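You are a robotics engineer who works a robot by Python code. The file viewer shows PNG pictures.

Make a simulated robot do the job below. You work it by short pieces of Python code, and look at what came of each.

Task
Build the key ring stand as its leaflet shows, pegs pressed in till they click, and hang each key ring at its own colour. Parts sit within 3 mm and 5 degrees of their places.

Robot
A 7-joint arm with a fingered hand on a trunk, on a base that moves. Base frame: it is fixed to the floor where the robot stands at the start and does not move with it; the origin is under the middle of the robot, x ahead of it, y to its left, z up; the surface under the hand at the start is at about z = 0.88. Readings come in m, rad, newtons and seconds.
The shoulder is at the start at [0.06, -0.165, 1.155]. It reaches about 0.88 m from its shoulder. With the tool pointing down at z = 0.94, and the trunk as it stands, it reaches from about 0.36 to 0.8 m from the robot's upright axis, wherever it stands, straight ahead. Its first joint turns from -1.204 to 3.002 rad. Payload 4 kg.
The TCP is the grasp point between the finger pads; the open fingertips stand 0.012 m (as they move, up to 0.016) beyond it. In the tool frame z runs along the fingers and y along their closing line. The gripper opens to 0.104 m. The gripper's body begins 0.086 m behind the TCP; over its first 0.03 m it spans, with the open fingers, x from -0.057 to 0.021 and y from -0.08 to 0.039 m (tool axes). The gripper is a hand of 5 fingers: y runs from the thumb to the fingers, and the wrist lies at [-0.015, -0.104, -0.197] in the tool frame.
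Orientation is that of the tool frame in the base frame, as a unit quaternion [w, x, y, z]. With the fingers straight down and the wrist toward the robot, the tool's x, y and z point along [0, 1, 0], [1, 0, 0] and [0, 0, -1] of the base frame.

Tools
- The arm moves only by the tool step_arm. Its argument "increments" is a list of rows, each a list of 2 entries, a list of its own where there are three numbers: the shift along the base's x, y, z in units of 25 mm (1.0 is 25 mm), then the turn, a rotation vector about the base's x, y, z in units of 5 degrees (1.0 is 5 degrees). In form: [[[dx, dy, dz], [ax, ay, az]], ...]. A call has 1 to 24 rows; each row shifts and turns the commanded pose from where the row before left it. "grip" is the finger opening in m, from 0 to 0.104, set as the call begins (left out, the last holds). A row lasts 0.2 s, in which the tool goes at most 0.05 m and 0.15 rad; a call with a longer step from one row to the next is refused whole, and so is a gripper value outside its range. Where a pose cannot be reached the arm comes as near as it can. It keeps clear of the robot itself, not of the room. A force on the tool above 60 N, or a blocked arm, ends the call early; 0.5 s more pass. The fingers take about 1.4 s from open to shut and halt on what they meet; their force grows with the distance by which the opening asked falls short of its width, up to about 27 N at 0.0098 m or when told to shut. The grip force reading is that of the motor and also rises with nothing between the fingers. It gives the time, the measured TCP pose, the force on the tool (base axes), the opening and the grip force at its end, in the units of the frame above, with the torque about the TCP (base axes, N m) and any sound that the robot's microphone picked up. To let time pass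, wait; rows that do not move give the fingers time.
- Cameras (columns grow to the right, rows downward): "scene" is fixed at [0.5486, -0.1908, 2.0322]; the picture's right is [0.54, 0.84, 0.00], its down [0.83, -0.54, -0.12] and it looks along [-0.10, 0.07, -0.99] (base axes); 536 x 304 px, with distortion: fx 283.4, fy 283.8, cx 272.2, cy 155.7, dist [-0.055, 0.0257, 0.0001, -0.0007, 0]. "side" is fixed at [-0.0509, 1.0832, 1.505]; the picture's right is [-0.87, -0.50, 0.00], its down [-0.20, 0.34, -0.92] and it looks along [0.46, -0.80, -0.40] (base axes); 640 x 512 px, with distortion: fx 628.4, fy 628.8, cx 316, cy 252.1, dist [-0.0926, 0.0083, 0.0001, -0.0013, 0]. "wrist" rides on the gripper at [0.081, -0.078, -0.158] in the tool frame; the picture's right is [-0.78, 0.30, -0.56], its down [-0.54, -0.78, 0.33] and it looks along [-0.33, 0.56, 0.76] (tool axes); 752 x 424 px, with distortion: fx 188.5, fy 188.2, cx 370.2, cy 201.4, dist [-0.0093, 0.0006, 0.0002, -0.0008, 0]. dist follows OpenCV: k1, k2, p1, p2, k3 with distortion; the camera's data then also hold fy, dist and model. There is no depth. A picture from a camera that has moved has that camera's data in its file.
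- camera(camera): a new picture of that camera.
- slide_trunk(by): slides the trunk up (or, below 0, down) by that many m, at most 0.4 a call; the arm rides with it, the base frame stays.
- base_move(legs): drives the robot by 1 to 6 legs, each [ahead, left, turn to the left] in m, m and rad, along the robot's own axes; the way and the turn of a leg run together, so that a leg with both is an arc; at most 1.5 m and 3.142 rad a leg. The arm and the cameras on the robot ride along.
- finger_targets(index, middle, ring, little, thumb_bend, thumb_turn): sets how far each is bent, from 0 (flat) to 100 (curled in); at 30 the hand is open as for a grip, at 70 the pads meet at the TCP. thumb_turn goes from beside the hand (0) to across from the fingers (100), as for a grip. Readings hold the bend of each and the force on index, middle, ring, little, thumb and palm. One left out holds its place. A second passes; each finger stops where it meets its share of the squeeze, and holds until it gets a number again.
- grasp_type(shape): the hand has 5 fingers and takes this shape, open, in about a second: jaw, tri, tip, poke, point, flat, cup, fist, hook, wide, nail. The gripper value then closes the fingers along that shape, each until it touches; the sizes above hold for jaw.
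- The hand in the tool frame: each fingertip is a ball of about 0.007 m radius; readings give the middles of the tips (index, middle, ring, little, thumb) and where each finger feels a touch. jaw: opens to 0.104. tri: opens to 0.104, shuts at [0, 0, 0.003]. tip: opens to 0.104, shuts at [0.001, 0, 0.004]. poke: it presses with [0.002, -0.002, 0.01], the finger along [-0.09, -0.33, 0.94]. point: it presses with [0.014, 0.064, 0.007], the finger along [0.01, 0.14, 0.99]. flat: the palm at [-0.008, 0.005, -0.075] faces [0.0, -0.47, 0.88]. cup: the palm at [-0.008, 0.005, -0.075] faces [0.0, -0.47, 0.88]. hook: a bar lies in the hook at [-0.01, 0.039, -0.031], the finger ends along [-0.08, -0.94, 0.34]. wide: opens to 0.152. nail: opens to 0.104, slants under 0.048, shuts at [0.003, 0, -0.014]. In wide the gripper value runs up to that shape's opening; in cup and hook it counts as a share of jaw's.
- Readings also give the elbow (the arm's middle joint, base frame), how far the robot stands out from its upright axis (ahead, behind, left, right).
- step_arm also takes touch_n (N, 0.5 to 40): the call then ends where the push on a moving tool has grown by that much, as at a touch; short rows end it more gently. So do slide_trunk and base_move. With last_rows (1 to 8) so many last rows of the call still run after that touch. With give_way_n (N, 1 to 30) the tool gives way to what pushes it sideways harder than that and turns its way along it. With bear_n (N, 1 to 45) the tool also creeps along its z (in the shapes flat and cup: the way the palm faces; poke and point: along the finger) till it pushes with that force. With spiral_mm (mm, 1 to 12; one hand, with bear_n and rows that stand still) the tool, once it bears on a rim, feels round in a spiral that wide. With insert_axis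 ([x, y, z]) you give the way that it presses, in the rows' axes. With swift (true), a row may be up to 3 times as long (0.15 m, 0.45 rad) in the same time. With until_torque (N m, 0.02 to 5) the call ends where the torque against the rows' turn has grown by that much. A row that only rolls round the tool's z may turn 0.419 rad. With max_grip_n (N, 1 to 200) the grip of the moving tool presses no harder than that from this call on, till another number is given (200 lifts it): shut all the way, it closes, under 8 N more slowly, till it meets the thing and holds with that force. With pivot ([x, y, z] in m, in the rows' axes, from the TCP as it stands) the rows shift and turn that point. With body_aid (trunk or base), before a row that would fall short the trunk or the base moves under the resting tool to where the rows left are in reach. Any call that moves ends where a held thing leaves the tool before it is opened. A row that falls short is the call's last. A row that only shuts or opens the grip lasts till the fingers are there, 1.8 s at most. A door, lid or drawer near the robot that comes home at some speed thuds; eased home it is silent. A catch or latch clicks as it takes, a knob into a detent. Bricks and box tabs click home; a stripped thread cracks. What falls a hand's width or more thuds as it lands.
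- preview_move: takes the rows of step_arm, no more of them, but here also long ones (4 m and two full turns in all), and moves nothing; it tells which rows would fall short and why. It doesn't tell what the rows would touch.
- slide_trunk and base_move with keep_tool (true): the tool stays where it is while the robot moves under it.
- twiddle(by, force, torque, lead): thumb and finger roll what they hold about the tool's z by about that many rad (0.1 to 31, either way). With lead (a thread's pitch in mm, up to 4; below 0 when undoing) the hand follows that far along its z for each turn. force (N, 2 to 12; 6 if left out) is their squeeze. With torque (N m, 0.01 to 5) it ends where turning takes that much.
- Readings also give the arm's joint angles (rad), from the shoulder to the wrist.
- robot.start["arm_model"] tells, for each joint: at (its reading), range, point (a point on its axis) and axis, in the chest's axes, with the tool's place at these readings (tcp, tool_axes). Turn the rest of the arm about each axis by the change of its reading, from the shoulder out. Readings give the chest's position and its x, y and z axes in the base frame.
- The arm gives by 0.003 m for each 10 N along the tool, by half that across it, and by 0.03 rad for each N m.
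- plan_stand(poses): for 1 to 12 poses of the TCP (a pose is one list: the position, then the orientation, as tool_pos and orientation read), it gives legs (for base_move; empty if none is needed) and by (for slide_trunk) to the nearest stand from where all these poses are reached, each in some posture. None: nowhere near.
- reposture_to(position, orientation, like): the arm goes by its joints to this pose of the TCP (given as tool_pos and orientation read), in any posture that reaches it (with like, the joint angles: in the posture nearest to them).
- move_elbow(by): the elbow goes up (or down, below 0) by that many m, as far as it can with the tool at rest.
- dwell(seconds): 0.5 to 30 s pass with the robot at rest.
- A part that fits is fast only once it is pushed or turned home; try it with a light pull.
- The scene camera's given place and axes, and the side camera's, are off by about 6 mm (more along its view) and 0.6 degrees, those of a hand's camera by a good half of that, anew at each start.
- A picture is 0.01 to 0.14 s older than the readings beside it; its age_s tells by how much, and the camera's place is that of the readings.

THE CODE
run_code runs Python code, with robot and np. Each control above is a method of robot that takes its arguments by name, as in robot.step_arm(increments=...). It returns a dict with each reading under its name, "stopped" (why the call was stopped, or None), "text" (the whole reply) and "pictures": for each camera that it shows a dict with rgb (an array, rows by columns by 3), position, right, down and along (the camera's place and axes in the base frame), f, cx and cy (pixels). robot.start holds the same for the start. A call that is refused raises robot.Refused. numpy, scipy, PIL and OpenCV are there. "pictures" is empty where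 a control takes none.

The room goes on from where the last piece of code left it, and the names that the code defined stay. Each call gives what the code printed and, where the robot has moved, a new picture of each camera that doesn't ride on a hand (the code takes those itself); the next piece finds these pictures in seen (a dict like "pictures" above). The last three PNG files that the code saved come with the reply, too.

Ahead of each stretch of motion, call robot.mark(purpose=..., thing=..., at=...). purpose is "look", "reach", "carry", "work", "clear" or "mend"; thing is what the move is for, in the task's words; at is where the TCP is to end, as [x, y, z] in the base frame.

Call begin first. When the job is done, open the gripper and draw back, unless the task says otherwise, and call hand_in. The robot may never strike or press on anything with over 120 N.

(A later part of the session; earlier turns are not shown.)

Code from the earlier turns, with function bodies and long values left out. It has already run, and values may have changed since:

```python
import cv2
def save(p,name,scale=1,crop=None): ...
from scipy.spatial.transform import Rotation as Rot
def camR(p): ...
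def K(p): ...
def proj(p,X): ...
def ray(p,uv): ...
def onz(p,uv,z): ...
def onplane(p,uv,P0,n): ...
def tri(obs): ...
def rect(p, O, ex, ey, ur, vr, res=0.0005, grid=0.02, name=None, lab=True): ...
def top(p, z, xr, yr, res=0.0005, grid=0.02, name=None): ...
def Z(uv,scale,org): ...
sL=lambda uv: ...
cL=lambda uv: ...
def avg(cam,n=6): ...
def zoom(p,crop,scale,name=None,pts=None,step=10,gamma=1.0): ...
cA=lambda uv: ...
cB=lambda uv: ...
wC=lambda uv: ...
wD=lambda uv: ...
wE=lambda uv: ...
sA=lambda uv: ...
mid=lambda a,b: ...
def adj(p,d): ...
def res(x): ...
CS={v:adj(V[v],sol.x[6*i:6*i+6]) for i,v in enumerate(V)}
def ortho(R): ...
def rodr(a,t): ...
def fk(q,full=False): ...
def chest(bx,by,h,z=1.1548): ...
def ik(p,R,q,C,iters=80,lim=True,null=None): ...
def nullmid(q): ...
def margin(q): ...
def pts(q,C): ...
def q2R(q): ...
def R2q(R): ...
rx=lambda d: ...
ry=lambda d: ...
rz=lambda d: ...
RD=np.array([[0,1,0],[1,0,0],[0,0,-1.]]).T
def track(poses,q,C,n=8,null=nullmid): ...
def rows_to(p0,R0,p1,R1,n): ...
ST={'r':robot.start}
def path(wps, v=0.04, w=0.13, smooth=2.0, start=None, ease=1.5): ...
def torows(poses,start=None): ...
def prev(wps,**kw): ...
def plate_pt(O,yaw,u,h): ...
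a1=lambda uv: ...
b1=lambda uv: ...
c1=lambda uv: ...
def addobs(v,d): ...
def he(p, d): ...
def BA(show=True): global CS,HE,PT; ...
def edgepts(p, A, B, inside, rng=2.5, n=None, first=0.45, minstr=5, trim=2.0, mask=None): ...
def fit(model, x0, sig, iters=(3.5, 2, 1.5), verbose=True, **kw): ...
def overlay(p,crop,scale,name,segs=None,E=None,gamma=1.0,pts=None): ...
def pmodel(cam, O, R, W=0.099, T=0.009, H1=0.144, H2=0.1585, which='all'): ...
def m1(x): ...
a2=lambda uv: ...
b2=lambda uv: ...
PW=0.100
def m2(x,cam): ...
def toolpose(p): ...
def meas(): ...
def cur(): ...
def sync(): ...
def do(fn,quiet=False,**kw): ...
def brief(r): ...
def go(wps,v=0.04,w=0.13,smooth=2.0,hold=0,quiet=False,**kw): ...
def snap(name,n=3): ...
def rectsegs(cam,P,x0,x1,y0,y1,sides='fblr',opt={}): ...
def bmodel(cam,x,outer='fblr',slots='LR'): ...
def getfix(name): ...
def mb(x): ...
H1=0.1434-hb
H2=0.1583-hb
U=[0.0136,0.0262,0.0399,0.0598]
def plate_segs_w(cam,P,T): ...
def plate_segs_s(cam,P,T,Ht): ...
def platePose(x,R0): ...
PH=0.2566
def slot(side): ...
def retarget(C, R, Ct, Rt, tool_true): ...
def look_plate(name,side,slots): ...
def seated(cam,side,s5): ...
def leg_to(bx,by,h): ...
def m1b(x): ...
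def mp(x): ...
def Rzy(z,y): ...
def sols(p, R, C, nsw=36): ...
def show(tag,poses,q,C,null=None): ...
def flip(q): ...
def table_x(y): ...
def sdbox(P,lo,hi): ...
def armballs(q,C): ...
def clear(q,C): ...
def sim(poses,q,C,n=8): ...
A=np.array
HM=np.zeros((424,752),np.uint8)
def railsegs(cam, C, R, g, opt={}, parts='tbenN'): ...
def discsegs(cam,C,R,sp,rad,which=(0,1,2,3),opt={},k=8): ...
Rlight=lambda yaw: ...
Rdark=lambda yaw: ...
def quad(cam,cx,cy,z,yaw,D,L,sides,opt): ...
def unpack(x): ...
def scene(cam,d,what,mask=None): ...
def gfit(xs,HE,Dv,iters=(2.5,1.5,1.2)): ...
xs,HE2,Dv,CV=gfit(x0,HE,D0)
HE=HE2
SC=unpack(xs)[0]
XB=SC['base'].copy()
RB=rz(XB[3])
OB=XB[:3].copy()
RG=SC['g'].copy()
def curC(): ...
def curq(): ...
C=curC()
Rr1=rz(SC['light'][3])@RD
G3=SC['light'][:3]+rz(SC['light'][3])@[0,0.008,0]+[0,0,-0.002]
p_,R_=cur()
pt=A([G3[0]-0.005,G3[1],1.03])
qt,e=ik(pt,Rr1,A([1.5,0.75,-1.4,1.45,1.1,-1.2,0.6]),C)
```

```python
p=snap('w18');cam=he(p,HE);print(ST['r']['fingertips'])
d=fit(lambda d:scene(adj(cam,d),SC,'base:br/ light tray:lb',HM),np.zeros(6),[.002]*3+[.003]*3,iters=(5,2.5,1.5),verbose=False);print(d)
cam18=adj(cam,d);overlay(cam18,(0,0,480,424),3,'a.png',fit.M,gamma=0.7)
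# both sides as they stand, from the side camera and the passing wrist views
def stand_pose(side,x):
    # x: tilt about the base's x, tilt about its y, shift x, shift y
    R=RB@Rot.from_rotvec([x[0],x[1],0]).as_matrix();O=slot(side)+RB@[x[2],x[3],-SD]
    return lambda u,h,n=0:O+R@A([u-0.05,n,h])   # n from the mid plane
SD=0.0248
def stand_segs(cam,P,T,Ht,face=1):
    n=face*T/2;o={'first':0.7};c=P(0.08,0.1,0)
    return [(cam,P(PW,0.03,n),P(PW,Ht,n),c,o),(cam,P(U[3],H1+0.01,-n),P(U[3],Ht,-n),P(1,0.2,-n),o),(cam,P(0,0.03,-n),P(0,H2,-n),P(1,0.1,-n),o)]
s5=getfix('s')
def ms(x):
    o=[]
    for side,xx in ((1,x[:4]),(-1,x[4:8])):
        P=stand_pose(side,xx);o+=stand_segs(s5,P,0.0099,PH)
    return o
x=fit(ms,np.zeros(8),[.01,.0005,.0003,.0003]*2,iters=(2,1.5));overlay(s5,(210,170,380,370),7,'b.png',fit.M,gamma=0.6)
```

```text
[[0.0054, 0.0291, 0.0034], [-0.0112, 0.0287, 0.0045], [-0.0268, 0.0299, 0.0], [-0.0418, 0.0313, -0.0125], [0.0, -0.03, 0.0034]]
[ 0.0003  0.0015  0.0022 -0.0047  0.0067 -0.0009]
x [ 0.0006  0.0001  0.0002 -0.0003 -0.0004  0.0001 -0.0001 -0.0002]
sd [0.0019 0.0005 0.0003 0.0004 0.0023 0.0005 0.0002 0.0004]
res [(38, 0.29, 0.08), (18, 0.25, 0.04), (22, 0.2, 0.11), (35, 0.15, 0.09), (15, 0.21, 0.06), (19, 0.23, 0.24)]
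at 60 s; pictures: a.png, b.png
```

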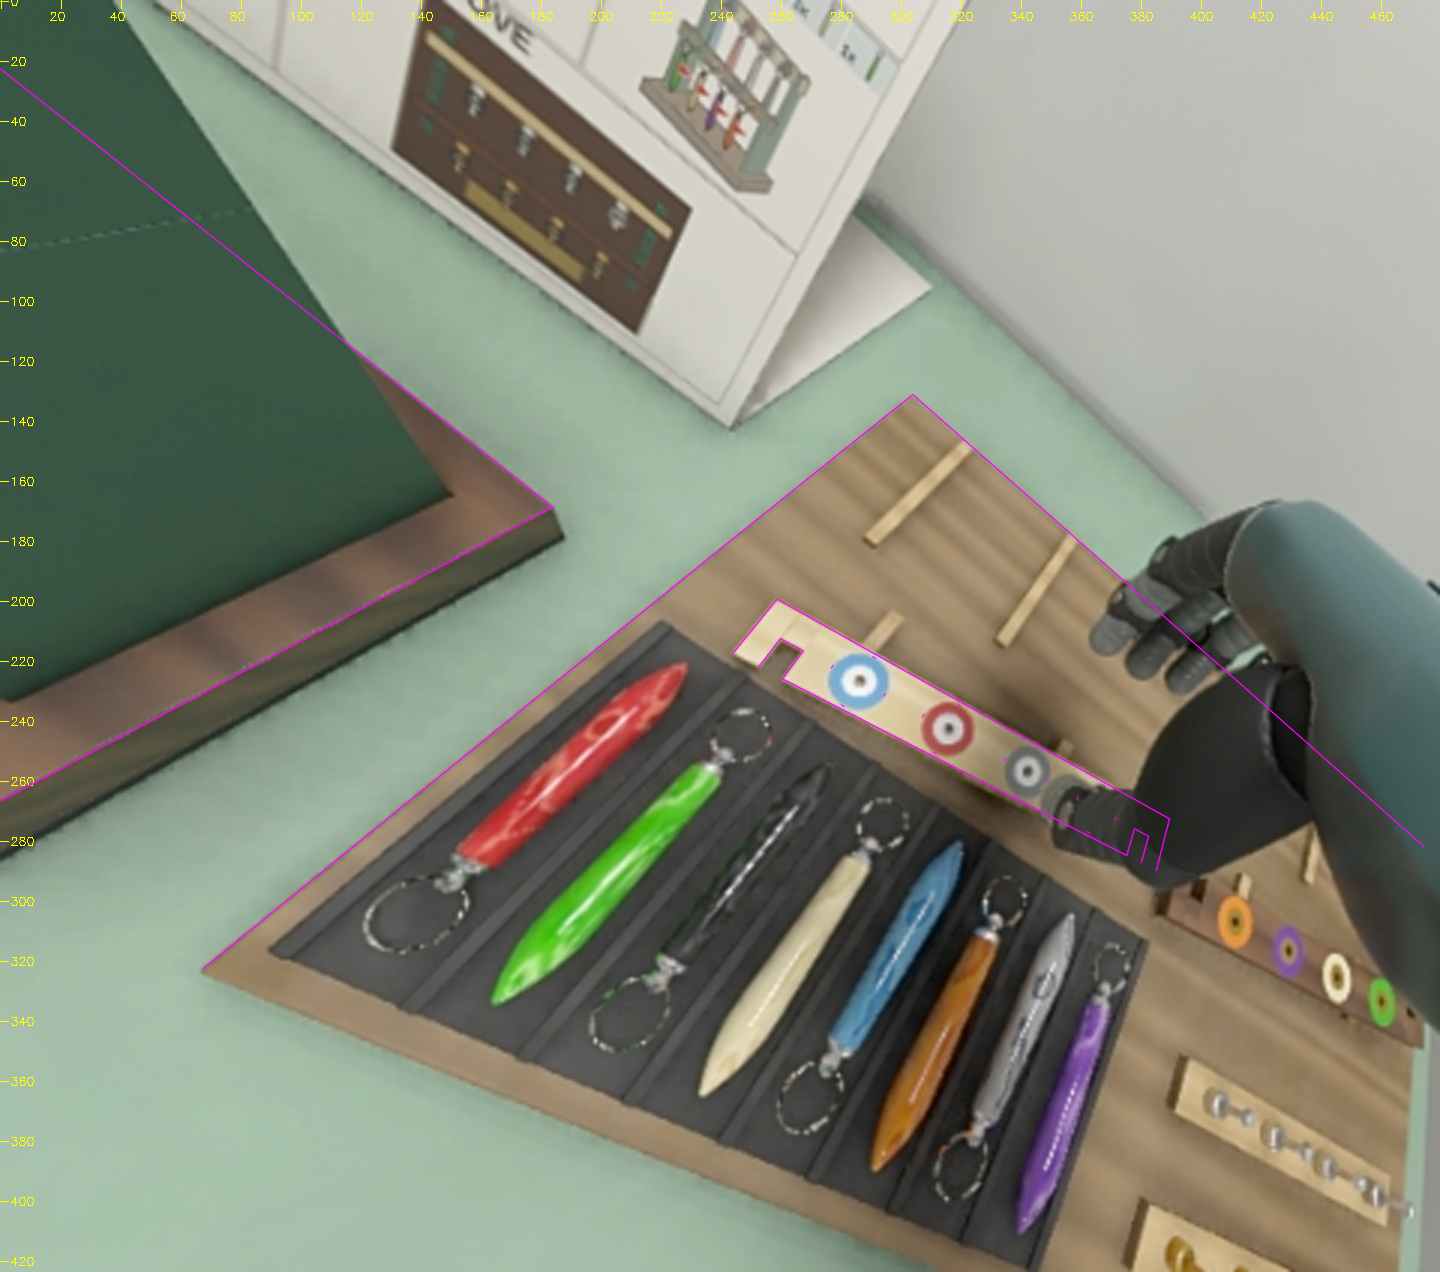

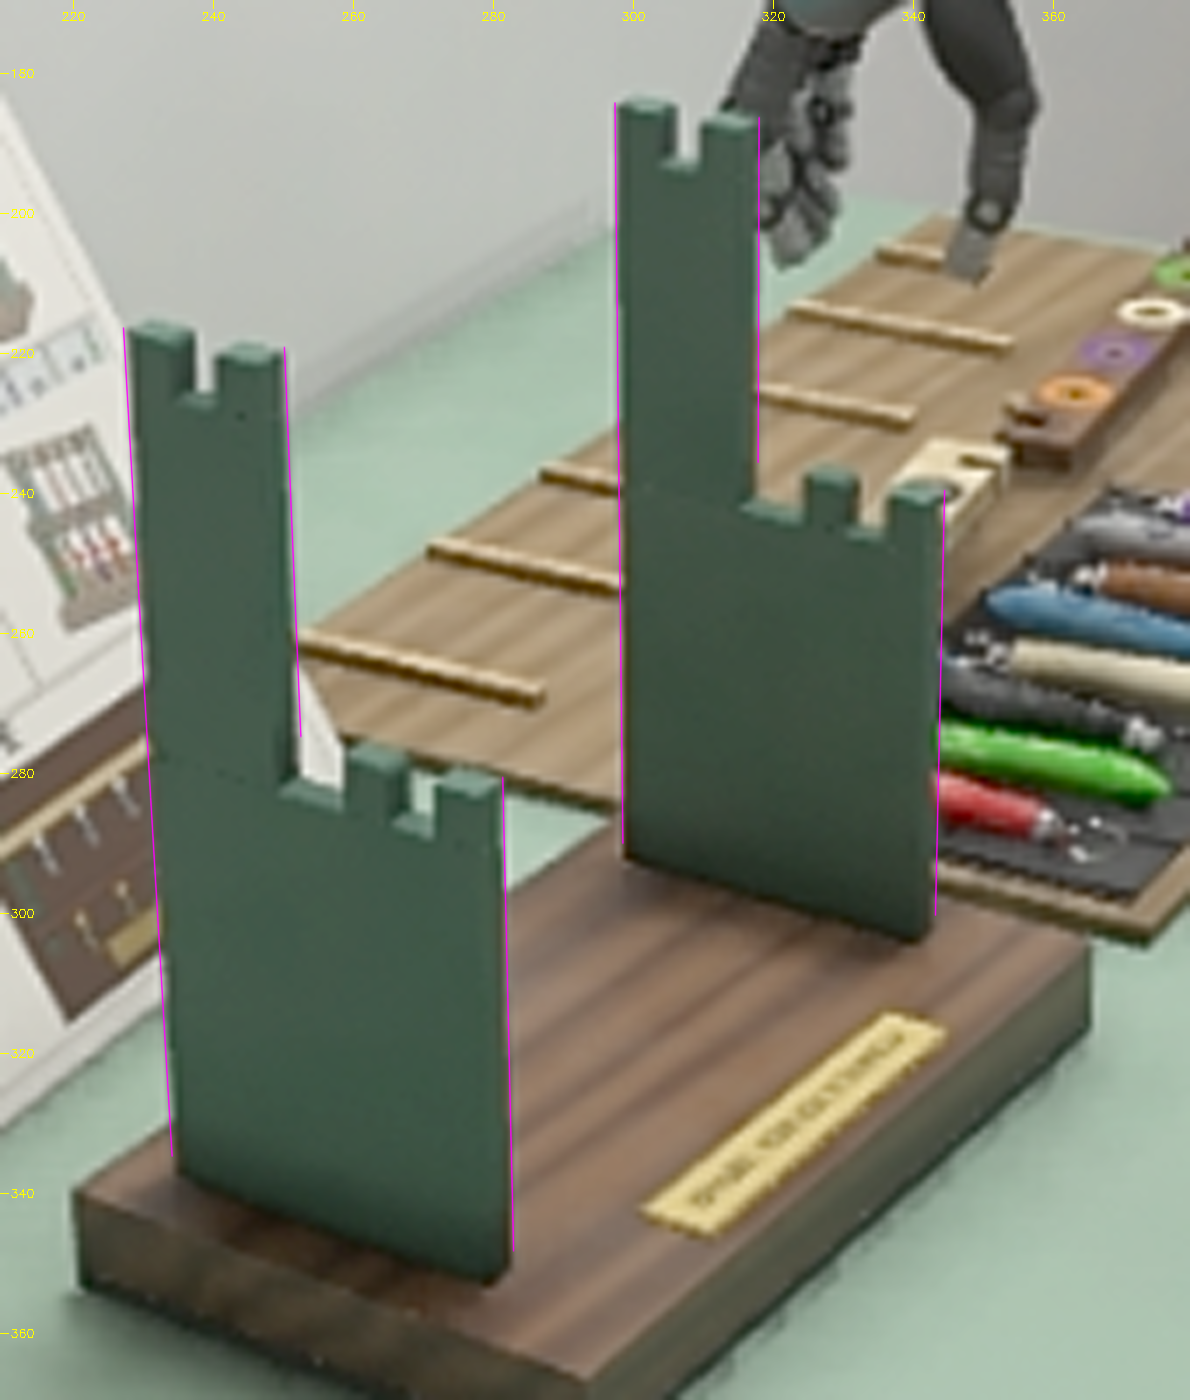

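```python
def truetool(p,cam):
    # the hand's pose once the camera has been fitted to the scene
    c0_=he(p,HE);dR=camR(cam).T@camR(c0_);tp,tR=toolpose(p)
    return cam['position']+dR@(tp-c0_['position']),dR@tR
def aim(pt,Rt_,true):
    p_,R_=cur();return p_+(A(pt)-true[0]),ortho(Rt_@true[1].T@R_)
tt=truetool(p,cam18);print(tt[0],cur()[0])
G3[2]=0.9068
pt,Rn=aim(G3,Rr1,tt)
robot.mark(purpose='reach',thing='light top rail',at=G3.tolist())
r=go([(pt+[0,0,0.035],Rn),(pt,Rn,0.5)],v=0.03,grip=0.040,hold=1)
p=snap('w19');cam=he(p,HE)
d=fit(lambda d:scene(adj(cam,d),SC,'light tray:lb',HM),d,[.002]*3+[.003]*3,iters=(4,2.5,1.5),verbose=False);print(d)
cam=adj(cam,d);print(truetool(p,cam)[0]-G3,np.degrees(Rot.from_matrix(truetool(p,cam)[1]@Rr1.T).as_rotvec()))
overlay(cam,(150,100,520,380),4,'a.png',fit.M,gamma=0.7)
```

```text
[ 0.5883 -0.1241  1.0349] [ 0.5891 -0.1248  1.033 ]
t 62.6 | stopped None | tool_pos [0.5977, -0.1234, 0.9062] | ft_force [-1.1, 0.3, 8.1] | moment [0.01, 0.25, 0.01] | width 0.0404 | grip_force 0.0 | finger forces [0.0, 0.1, 0.0, 0.0, 8.1, 0.0] | joint angles [1.316, 0.724, -1.339, 1.457, 1.0, -1.068, 0.646] | elbow [0.236, -0.345, 1.0979]
    touch : [None, None, None, None, [0.0037, -0.0322, 0.0128]]
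   err mm [-0.3 -0.8  2.4] deg [-0.19  0.24 -0.36]
[-0.0007  0.0016  0.0011  0.0015 -0.0021 -0.0013]
[0.0001 0.0002 0.0017] [ 0.162  -0.266  -0.3843]
at 63 s; pictures: scene, side, a.png
```

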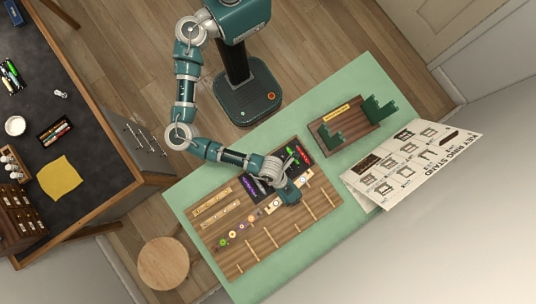

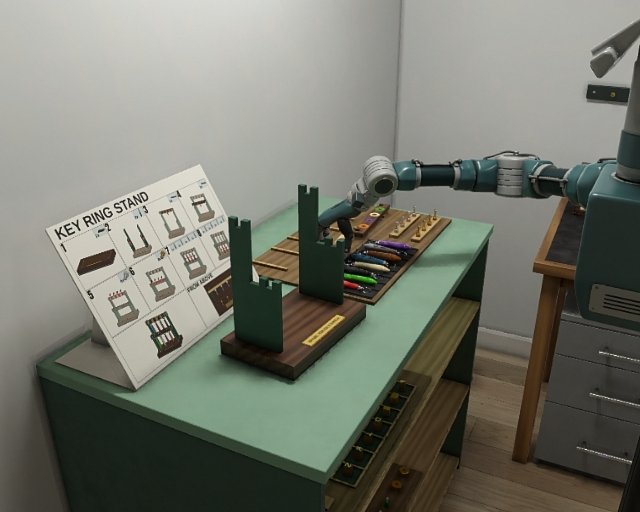

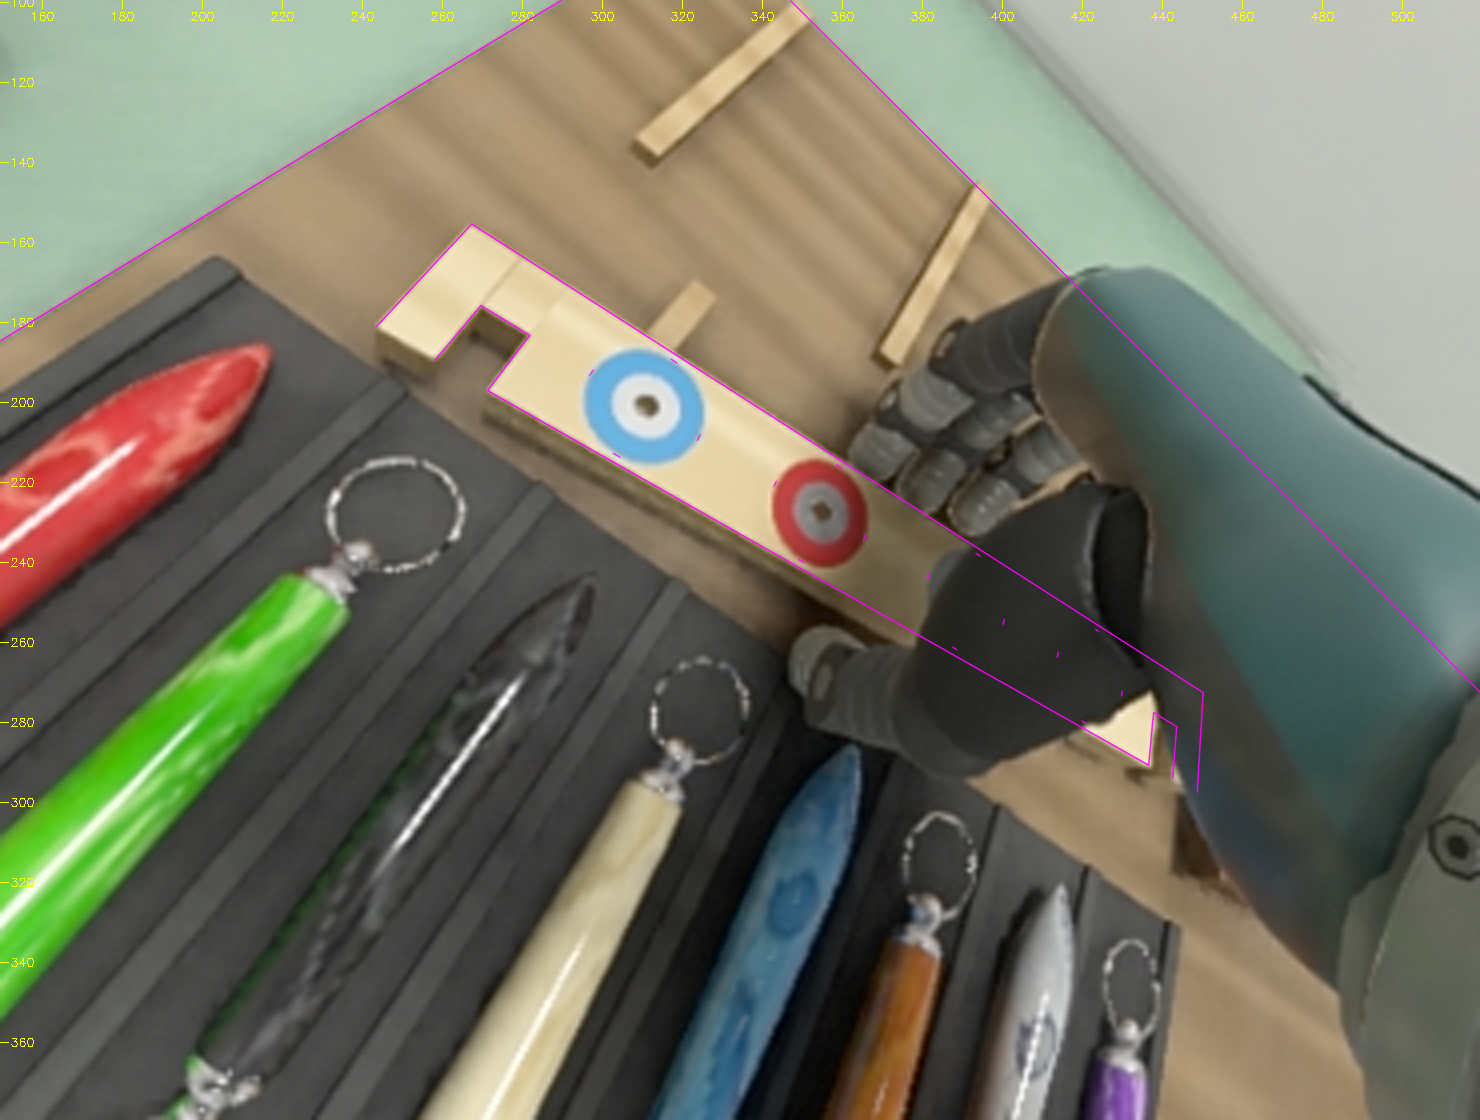

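```python
p_,R_=cur()
r=do('step_arm',increments=[[[0,0,0.09],[0,0,0.06]],[[0,0,0],[0,0,0]],[[0,0,0],[0,0,0]]],grip=0.015)
print(r['fingertips'])
p=snap('w20');cam=he(p,HE)
HM2=HM.copy();cv2.fillPoly(HM2,[A([[356,212],[392,170],[440,230],[440,290],[385,298],[344,280],[344,245],[372,238]],np.int32)],1)
d=fit(lambda d:scene(adj(cam,d),SC,'tray:lb',HM2)+scene(adj(cam,d),SC,'light',HM2)[:1],d,[.001]*3+[.002]*3,iters=(3,1.5),verbose=False);cam=adj(cam,d)
tt=truetool(p,cam);print(d,tt[0]-G3)
def railfit(cam,C0,R0,which,parts,sig,mask=HM2,extra=None,iters=(3,1.5,1.2)):
    def m(x):
        R=Rot.from_rotvec(x[3:6]).as_matrix()@R0
        return railsegs(cam,x[:3],R,RG[:5],{'mask':mask},parts)+discsegs(cam,x[:3],R,RG[5],RG[6],which,{'mask':mask},k=12)+(extra(x[:3],R) if extra else [])
    x=fit(m,np.r_[C0,0,0,0],sig,iters=iters,verbose=False);return x[:3],Rot.from_rotvec(x[3:6]).as_matrix()@R0
C,R=railfit(cam,SC['light'][:3],Rlight(SC['light'][3]),(0,1),'tbeN',[.002]*3+[.02]*3)
print(C-SC['light'][:3],np.degrees(Rot.from_matrix(R@Rlight(SC['light'][3]).T).as_rotvec()))
HELD={'p':tt[1].T@(C-tt[0]),'R':tt[1].T@R};print(HELD)
overlay(cam,(200,130,480,320),5,'a.png',fit.M,gamma=0.7)
```

```text
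t 63.6 | stopped None | tool_pos [0.5963, -0.1237, 0.9032] | ft_force [0.3, -0.2, 2.5] | moment [0.02, -0.05, 0.06] | width 0.0235 | grip_force 26.7 | finger forces [14.9, 5.9, 4.4, 0.0, 25.0, 0.0] | joint angles [1.314, 0.728, -1.339, 1.463, 1.0, -1.063, 0.639] | elbow [0.2358, -0.3478, 1.0951]
    mean force : [-0.95, 0.1, 3.15]
    touch : [[0.0051, 0.0159, 0.0042], [-0.0104, 0.0152, 0.003], [-0.028, 0.0136, -0.0002], None, [0.0007, -0.0144, 0.003]]
[[0.0043, 0.0197, 0.0042], [-0.0112, 0.0194, 0.0028], [-0.0274, 0.0188, -0.0001], [-0.0423, 0.0169, -0.0119], [0.0009, -0.0195, 0.003]]
[-0.0013  0.0002  0.0006  0.0012 -0.0015 -0.003 ] [-0.001  -0.0004  0.0015]
[-0.0025 -0.0008  0.0038] [-1.6273 -0.9755 -2.0025]
{'p': array([-0.0081, -0.0016, -0.005 ]), 'R': array([[ 0.9988, -0.0367,  0.0314],
       [ 0.0369,  0.9993, -0.0079],
       [ 0.0311, -0.009 , -0.9995]])}
at 64 s; pictures: scene, side, a.png
```

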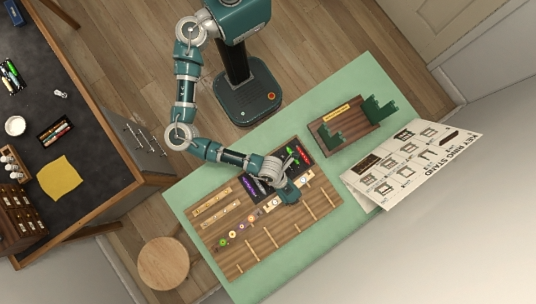

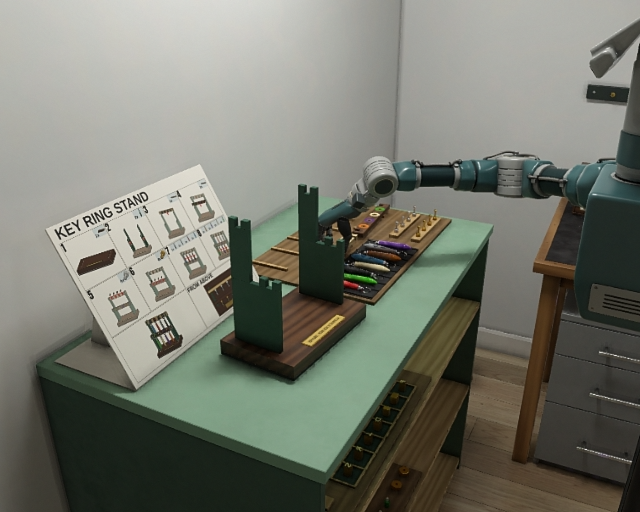

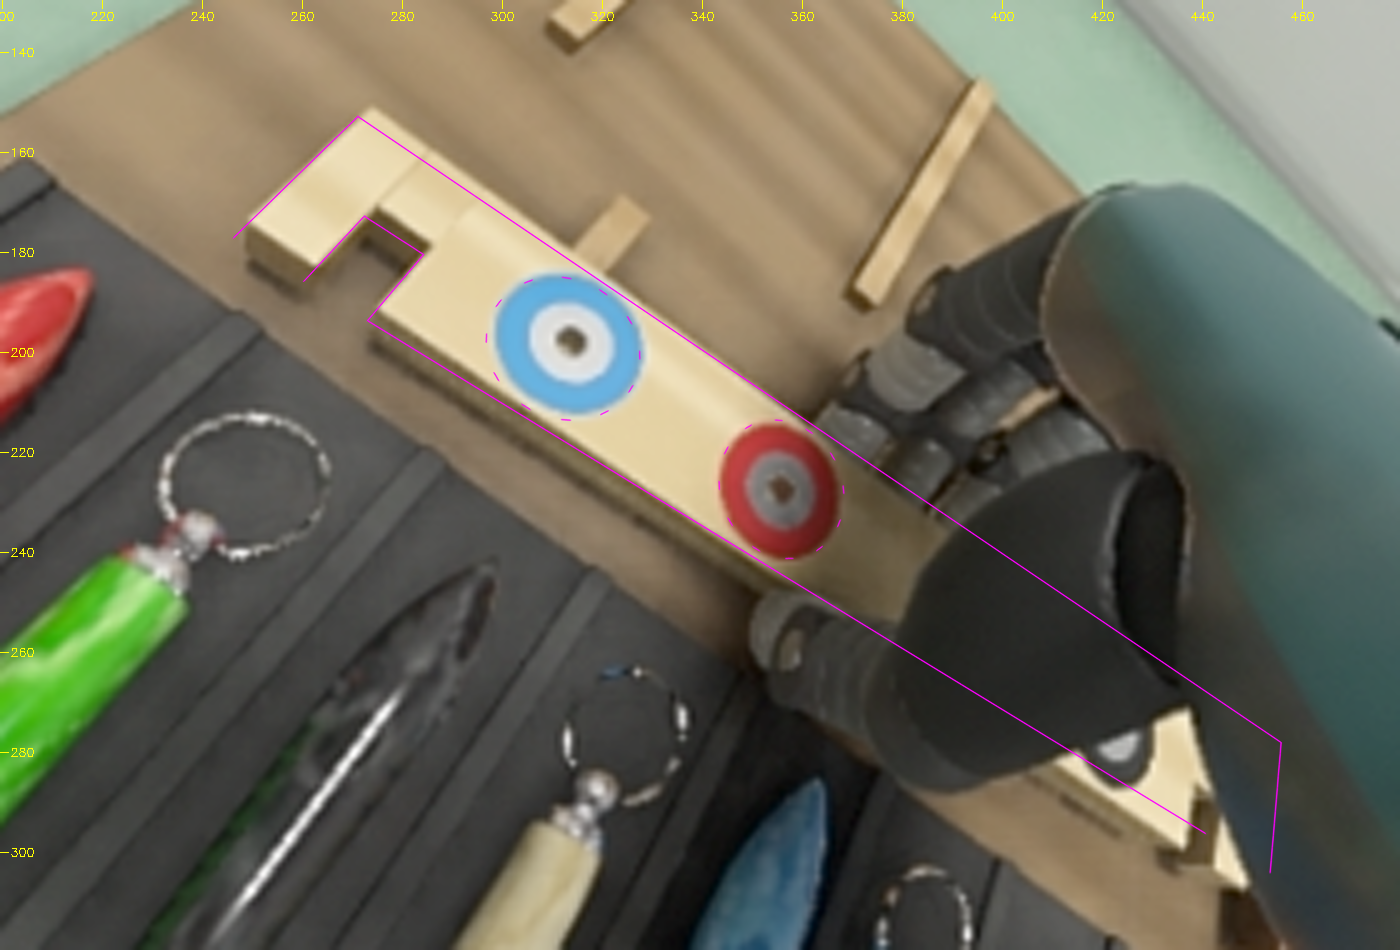

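```python
print(meas()[0],cur()[0])
C,R=railfit(cam,SC['light'][:3]+[-0.001,0,0],rz(-2.5)@Rlight(SC['light'][3]),(0,1),'tbeNn',[.002,.002,.001,.005,.02,.03],iters=(4,3,2,1.5,1.2))
print(C-SC['light'][:3],np.degrees(Rot.from_matrix(R@Rlight(SC['light'][3]).T).as_rotvec()))
HELD={'p':tt[1].T@(C-tt[0]),'R':tt[1].T@R};print(HELD)
overlay(cam,(200,130,480,320),5,'a.png',fit.M,gamma=0.7)
RT=0.012
def rail_home(top):
    u=0.080 if top else 0.0199;h=(PH if top else H2)-RG[1]/2
    return OB+RB@A([XB[6]+u-0.05-RT/2,0,h-SD])
Rrail=RB@A([[0,1,0],[0,0,1],[-1,0,0.]]).T
def tool_for(Ct,Rt_): 
    R=ortho(Rt_@HELD['R'].T);return Ct-R@HELD['p'],R
pt,Rn=tool_for(rail_home(True)+[0,0,0.045],Rrail);print(pt,Rn)
p_,R_=cur()
wp=[(p_+[0,0,0.05],R_,0.6),(A([0.54,-0.09,1.12]),rz(4)@ry(-45)@RD),(A([0.53,-0.02,1.205]),ry(-75)@RD),(pt+[-0.005,-0.03,0.03],Rn),(pt,Rn,0.5)]
ps=path(wp);o=sim([cur()]+ps+[(pt-[0,0,0.045],Rn)],curq(),curC(),n=1);print(len(ps),o[1:],o[0][-1])
for P_,R__ in ps:
    Cc=P_+R__@HELD['p'];Rr=R__@HELD['R'];X=A([Cc+Rr@[a,v,n] for a in np.linspace(-.122,.122,13) for v in (-.015,.015) for n in (0,-.012)]);Xs=(X-OB)@RB
    print(np.round(min(sdbox(Xs,[-0.04,-0.11,0],[0.062,0.11,0.136]).min(),sdbox(Xs,[0.02,-0.11,0],[0.062,0.11,0.232]).min()),3),end=' ')
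```

```text
[ 0.595  -0.1245  0.9076] [ 0.5956 -0.1246  0.9072]
[-0.0028 -0.0013  0.0012] [ 0.0741  0.3005 -3.529 ]
{'p': array([-0.0086, -0.002 , -0.0025]), 'R': array([[ 0.998 , -0.0635, -0.0018],
       [ 0.0635,  0.9979,  0.0088],
       [-0.0012,  0.0089, -1.    ]])}
[0.5299 0.2109 1.1769] [[ 0.0415 -0.0063  0.9991]
 [ 0.9971  0.0638 -0.041 ]
 [-0.0635  0.9979  0.0089]]
22 (np.float64(5.1595231215903794e-05), np.float64(0.3319524756717871), np.float64(1.0643466422294898), array([0.0664, 0.0248, 0.2023])) [ 1.1986  0.0195 -1.5518  1.5305 -1.0269 -1.5173  1.536 ]
0.107 0.107 0.105 0.101 0.094 0.088 0.082 0.076 0.069 0.057 0.041 0.028 0.035 0.044 0.044 0.043 0.043 0.043 0.039 0.028 0.018 0.015
at 64 s; pictures: a.png
```

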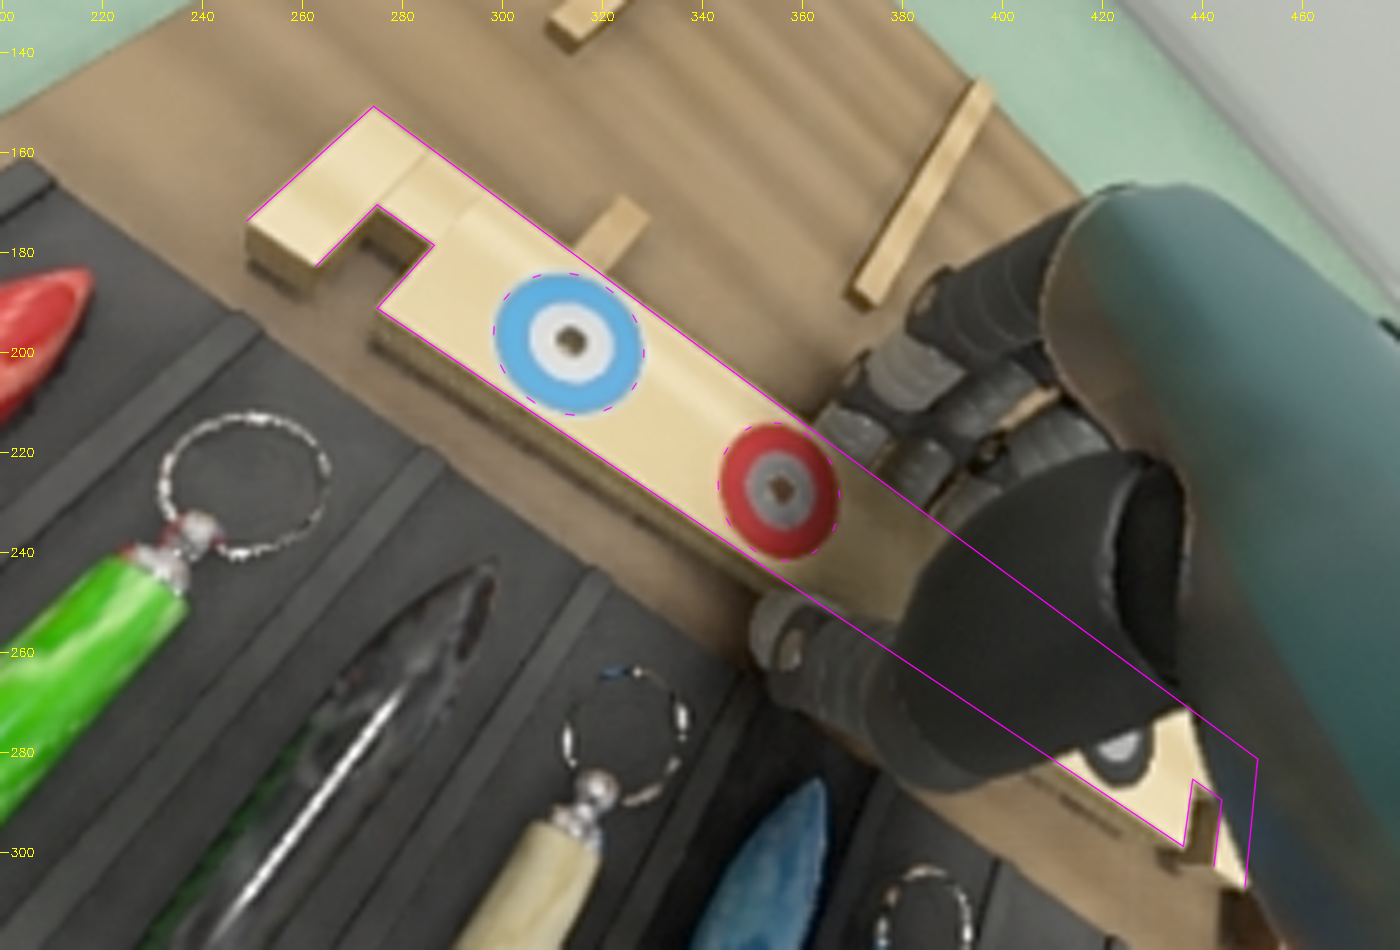

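```python
wp=[(p_+[0,0,0.05],R_,0.6),(A([0.53,-0.10,1.125]),rz(4)@ry(-45)@RD),(A([0.515,-0.03,1.215]),ry(-75)@RD),(pt+[-0.008,-0.03,0.038],Rn),(pt,Rn,0.5)]
prev(wp)
robot.mark(purpose='carry',thing='light top rail',at=pt.tolist())
r=go(wp,hold=1)
p=snap('w21');save(p,'a.png',2);s5=getfix('s');zoom(s5,(200,130,400,330),7,'b.png',gamma=0.7)
```

```text
22 rows; every row is in reach
t 68.4 | stopped None | tool_pos [0.5305, 0.2123, 1.1737] | ft_force [-0.4, 0.4, -0.6] | moment [0.02, 0.02, -0.01] | width 0.0225 | grip_force 20.5 | finger forces [11.7, 3.7, 3.1, 0.0, 19.0, 0.1] | joint angles [1.276, 0.017, -1.513, 1.581, -0.948, -1.52, 1.466] | elbow [0.3064, -0.1188, 1.0624]
    touch : [[0.0076, 0.0146, 0.0042], [-0.0098, 0.0131, 0.0029], [-0.0265, 0.0123, 0.0001], None, [-0.0003, -0.0156, 0.0033]]
   err mm [-2.2  1.  -2.3] deg [ 0.17  0.22 -0.2 ]
at 68 s; pictures: scene, side, a.png, b.png
```

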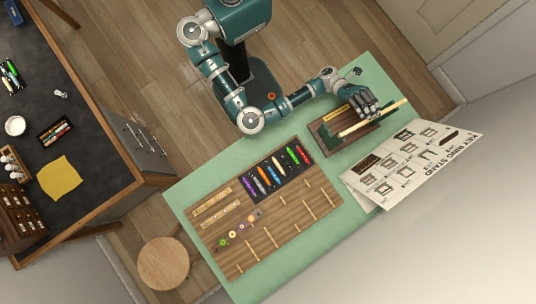

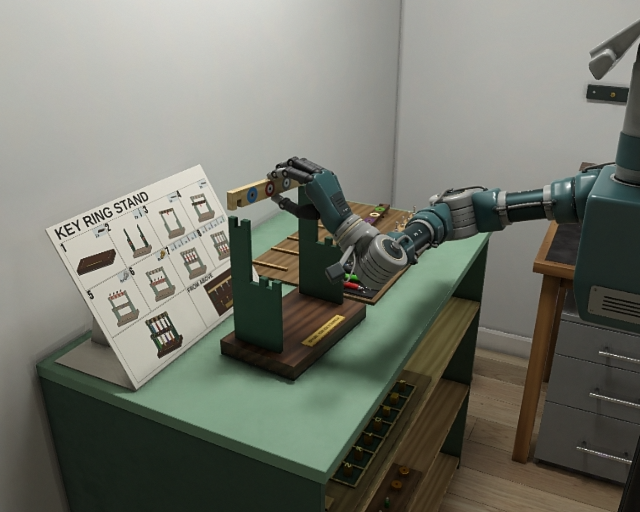

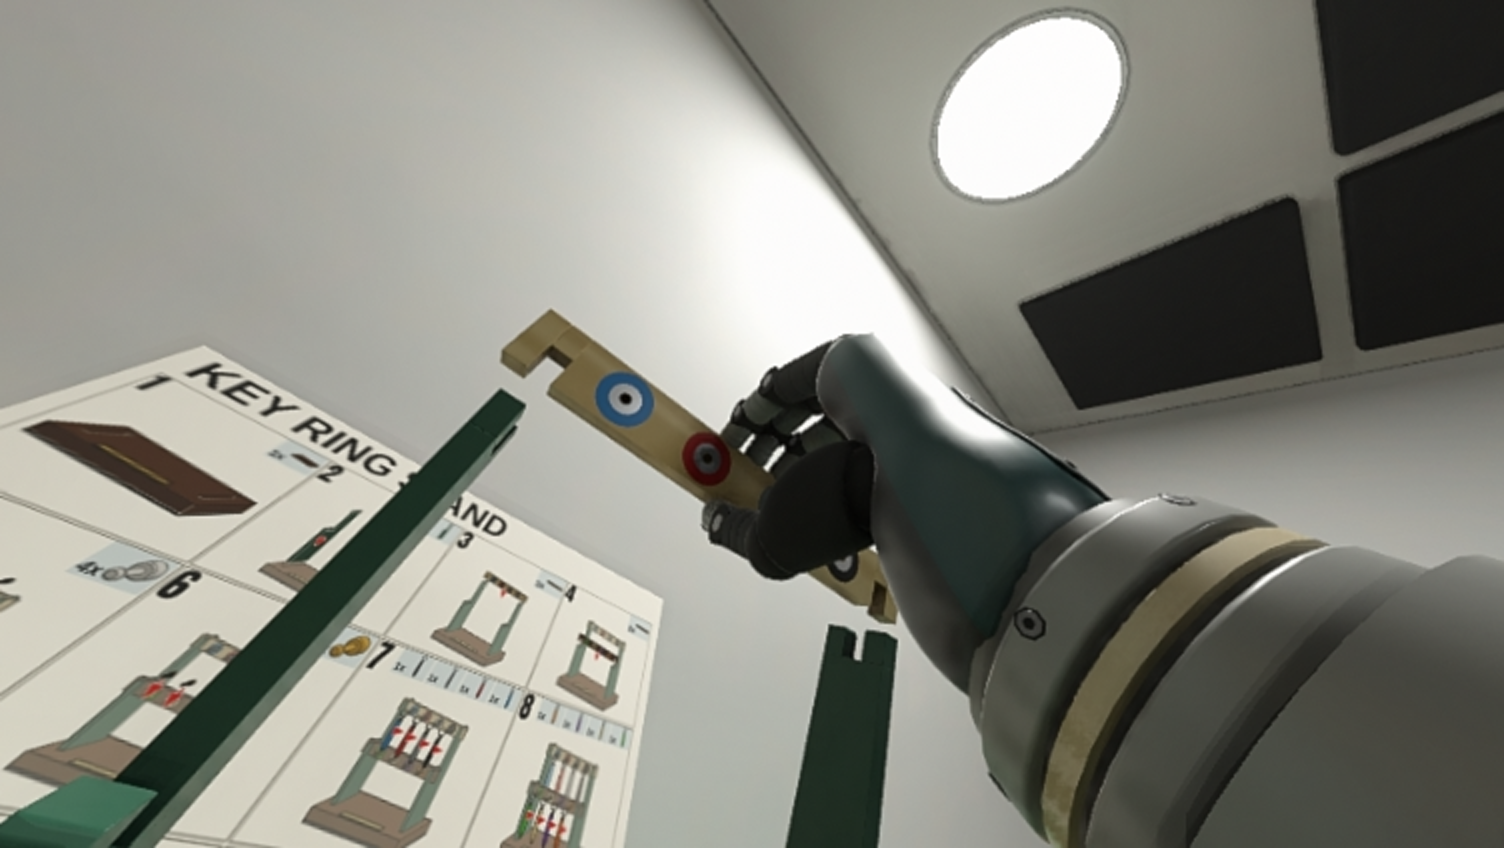

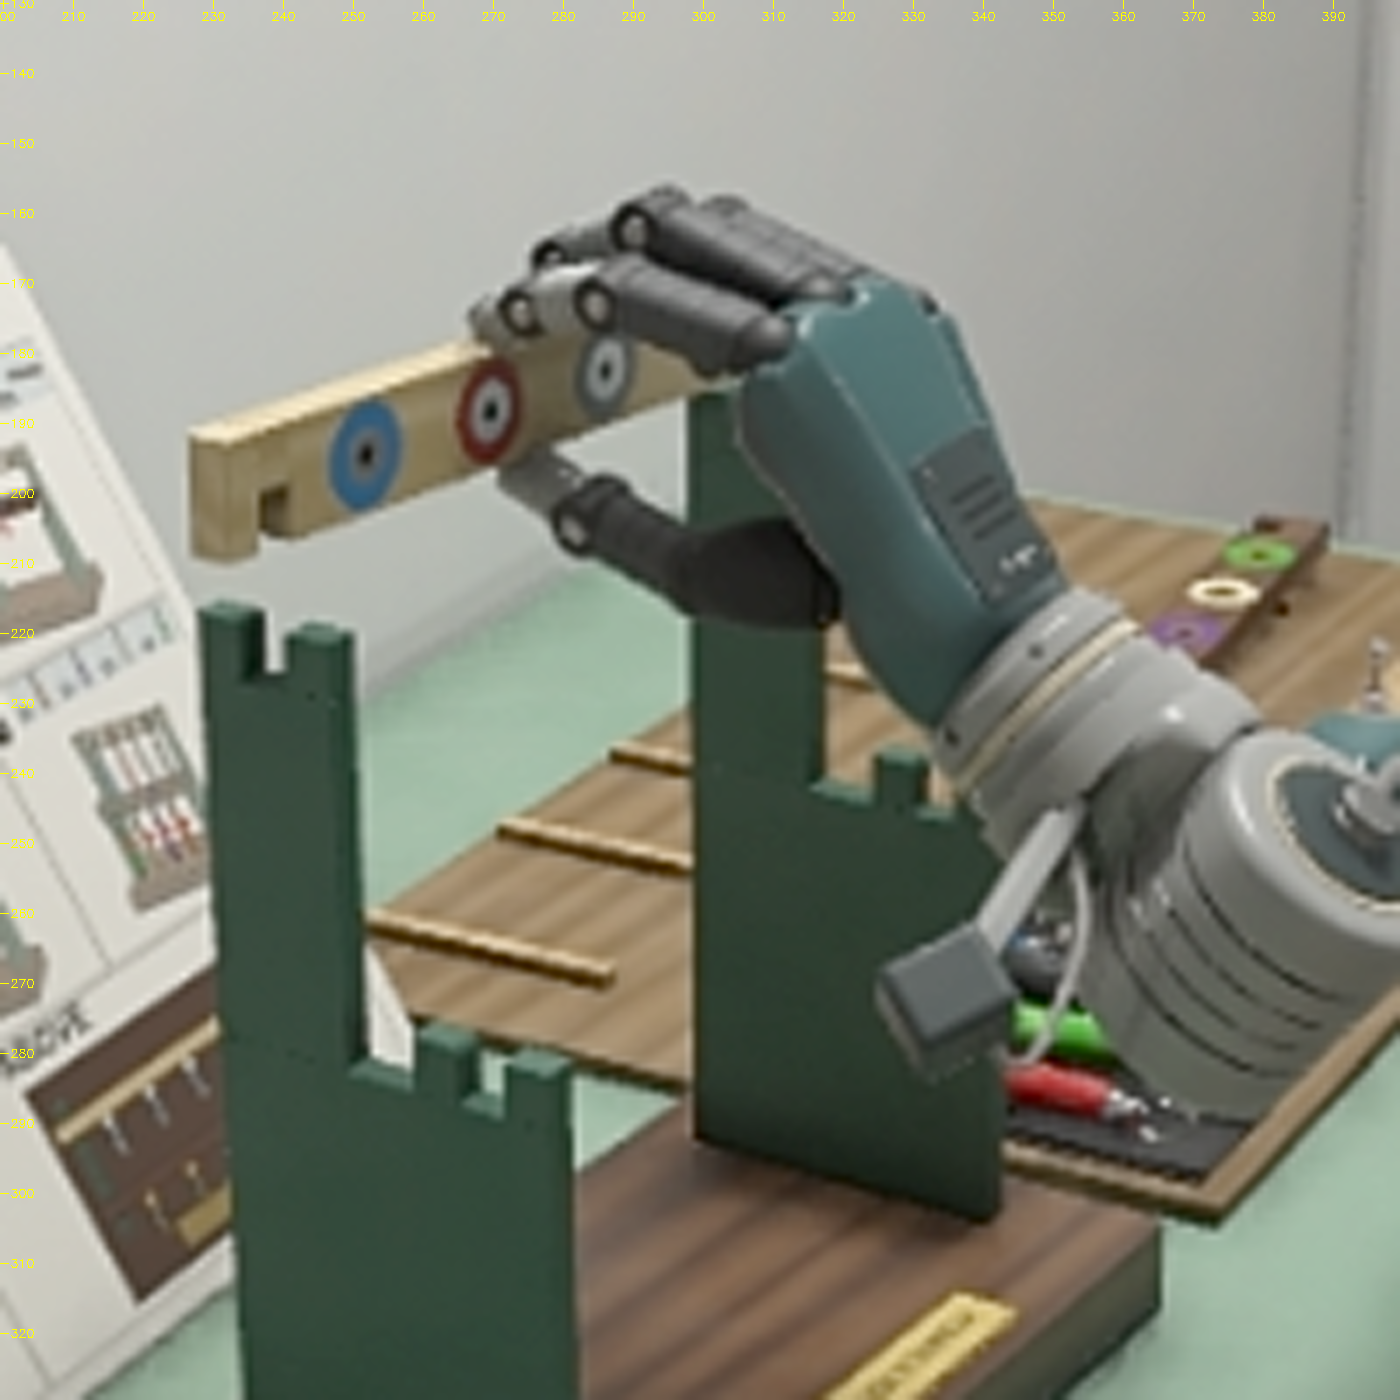

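```python
TT=0.0099;UN=(0.0737,0.0863)
def postsegs(cam,xl=np.zeros(4),xr=np.zeros(4),top=True,mask=None):
    L=stand_pose(1,xl);Rr=stand_pose(-1,xr);o={'first':0.7,'mask':mask};t=TT/2;out=[]
    out+=[(cam,L(U[3],0.16,t),L(U[3],PH,t),L(U[3],0.2,-1),o),(cam,L(PW,0.16,-t),L(PW,PH-0.016,-t),L(0,0.2,-t),o),(cam,L(U[3],0.16,-t),L(U[3],PH-0.02,-t),L(U[3],0.2,1),{'first':0.2,'minstr':3,'mask':mask})]
    out+=[(cam,Rr(U[3],0.15,-t),Rr(U[3],PH-0.002,-t),Rr(1,0.2,-t),o),(cam,Rr(PW,0.15,t),Rr(PW,PH,t),Rr(0,0.2,t),o)]
    if top:
        out+=[(cam,L(U[3],PH,-t),L(U[3],PH,t),L(U[3],0),o),(cam,Rr(U[3],PH,t),Rr(UN[0],PH,t),Rr(0.08,0,t),o),(cam,Rr(UN[1],PH,t),Rr(PW,PH,t),Rr(0.08,0,t),o),
              (cam,Rr(UN[0],PH-0.014,t),Rr(UN[0],PH,t),Rr(0,0.25,t),o),(cam,Rr(UN[1],PH-0.012,-t),Rr(UN[1],PH,-t),Rr(1,0.25,-t),o)]
    return out
cam0=he(p,HE)
d=fit(lambda d:postsegs(adj(cam0,d),mask=HM2),np.zeros(6),[.003]*3+[.005]*3,iters=(6,3,1.5,1.2));cam=adj(cam0,d);M0=fit.M
tt=truetool(p,cam);c5=getfix('c')
def extra(C,R):
    P=lambda a,v,n=0:C+R@A([a,v,n]);L,H=RG[:2];o={'first':0.7}
    return discsegs(s5,C,R,RG[5],RG[6],(0,1),k=12)+[(s5,P(0.03,H/2,-RT),P(L/2,H/2,-RT),P(0,0,-RT),o),(s5,P(0.03,-H/2),P(0.095,-H/2),P(0,0),o),(s5,P(L/2,-H/2,-RT),P(L/2,H/2,-RT),P(0,0,-RT),o),
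       (cam,P(0.02,-H/2,-RT),P(0.098,-H/2,-RT),P(0,0,-RT),o),(cam,P(-0.06,-H/2,-RT),P(-0.098,-H/2,-RT),P(0,0,-RT),o)]+discsegs(cam,C,R,RG[5],RG[6],(3,),{'mask':HM3},k=16)
HM3=np.zeros_like(HM);cv2.fillPoly(HM3,[A([[356,212],[392,165],[440,160],[560,243],[752,272],[752,424],[515,424],[486,385],[480,345],[449,306],[437,274],[405,286],[385,294],[346,270],[346,246],[376,246],[384,234]],np.int32)],1)
C,R=railfit(cam,tt[0]+tt[1]@HELD['p'],tt[1]@HELD['R'],(0,1),'teNn',[.002]*3+[.02]*3,mask=HM3,extra=extra,iters=(4,2.5,1.5,1.2))
def railerr(C,R,top):
    H_=rail_home(top);print('centre mm',1000*RB.T@(C-H_),'rot deg',np.degrees(RB.T@Rot.from_matrix(R@Rrail.T).as_rotvec()))
    for s in (1,-1): print('  end',s,1000*RB.T@(C+R@[s*RG[2],-0.015,0]-H_-Rrail@[s*RG[2],-0.015,0]))
railerr(C,R,True)
overlay(cam,(200,130,480,400),6,'a.png',M0+fit.M,gamma=0.6);overlay(s5,(210,160,330,240),12,'b.png',fit.M,gamma=0.7)
```

```text
x [-0.0004 -0.0004  0.0031  0.0002 -0.0061 -0.0019]
sd [0.0002 0.0002 0.0004 0.0005 0.0025 0.0011]
res [(40, 0.23, 0.07), (40, 0.21, 0.02), (40, 0.11, 0.04), (28, 0.28, 0.03), (34, 0.43, 0.06), (5, -0.04, 0.0), (3, 0.05, 0.05), (3, 0.02, 0.08), (4, 0.56, 0.01), (3, 0.31, 0.09)]
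centre mm [-0.3381  0.2901 45.4294] rot deg [ 1.9369  1.668  -1.5259]
  end 1 [ 2.08    0.7055 48.953 ]
  end -1 [-3.6157  0.9    41.9357]
at 68 s; pictures: a.png, b.png
```

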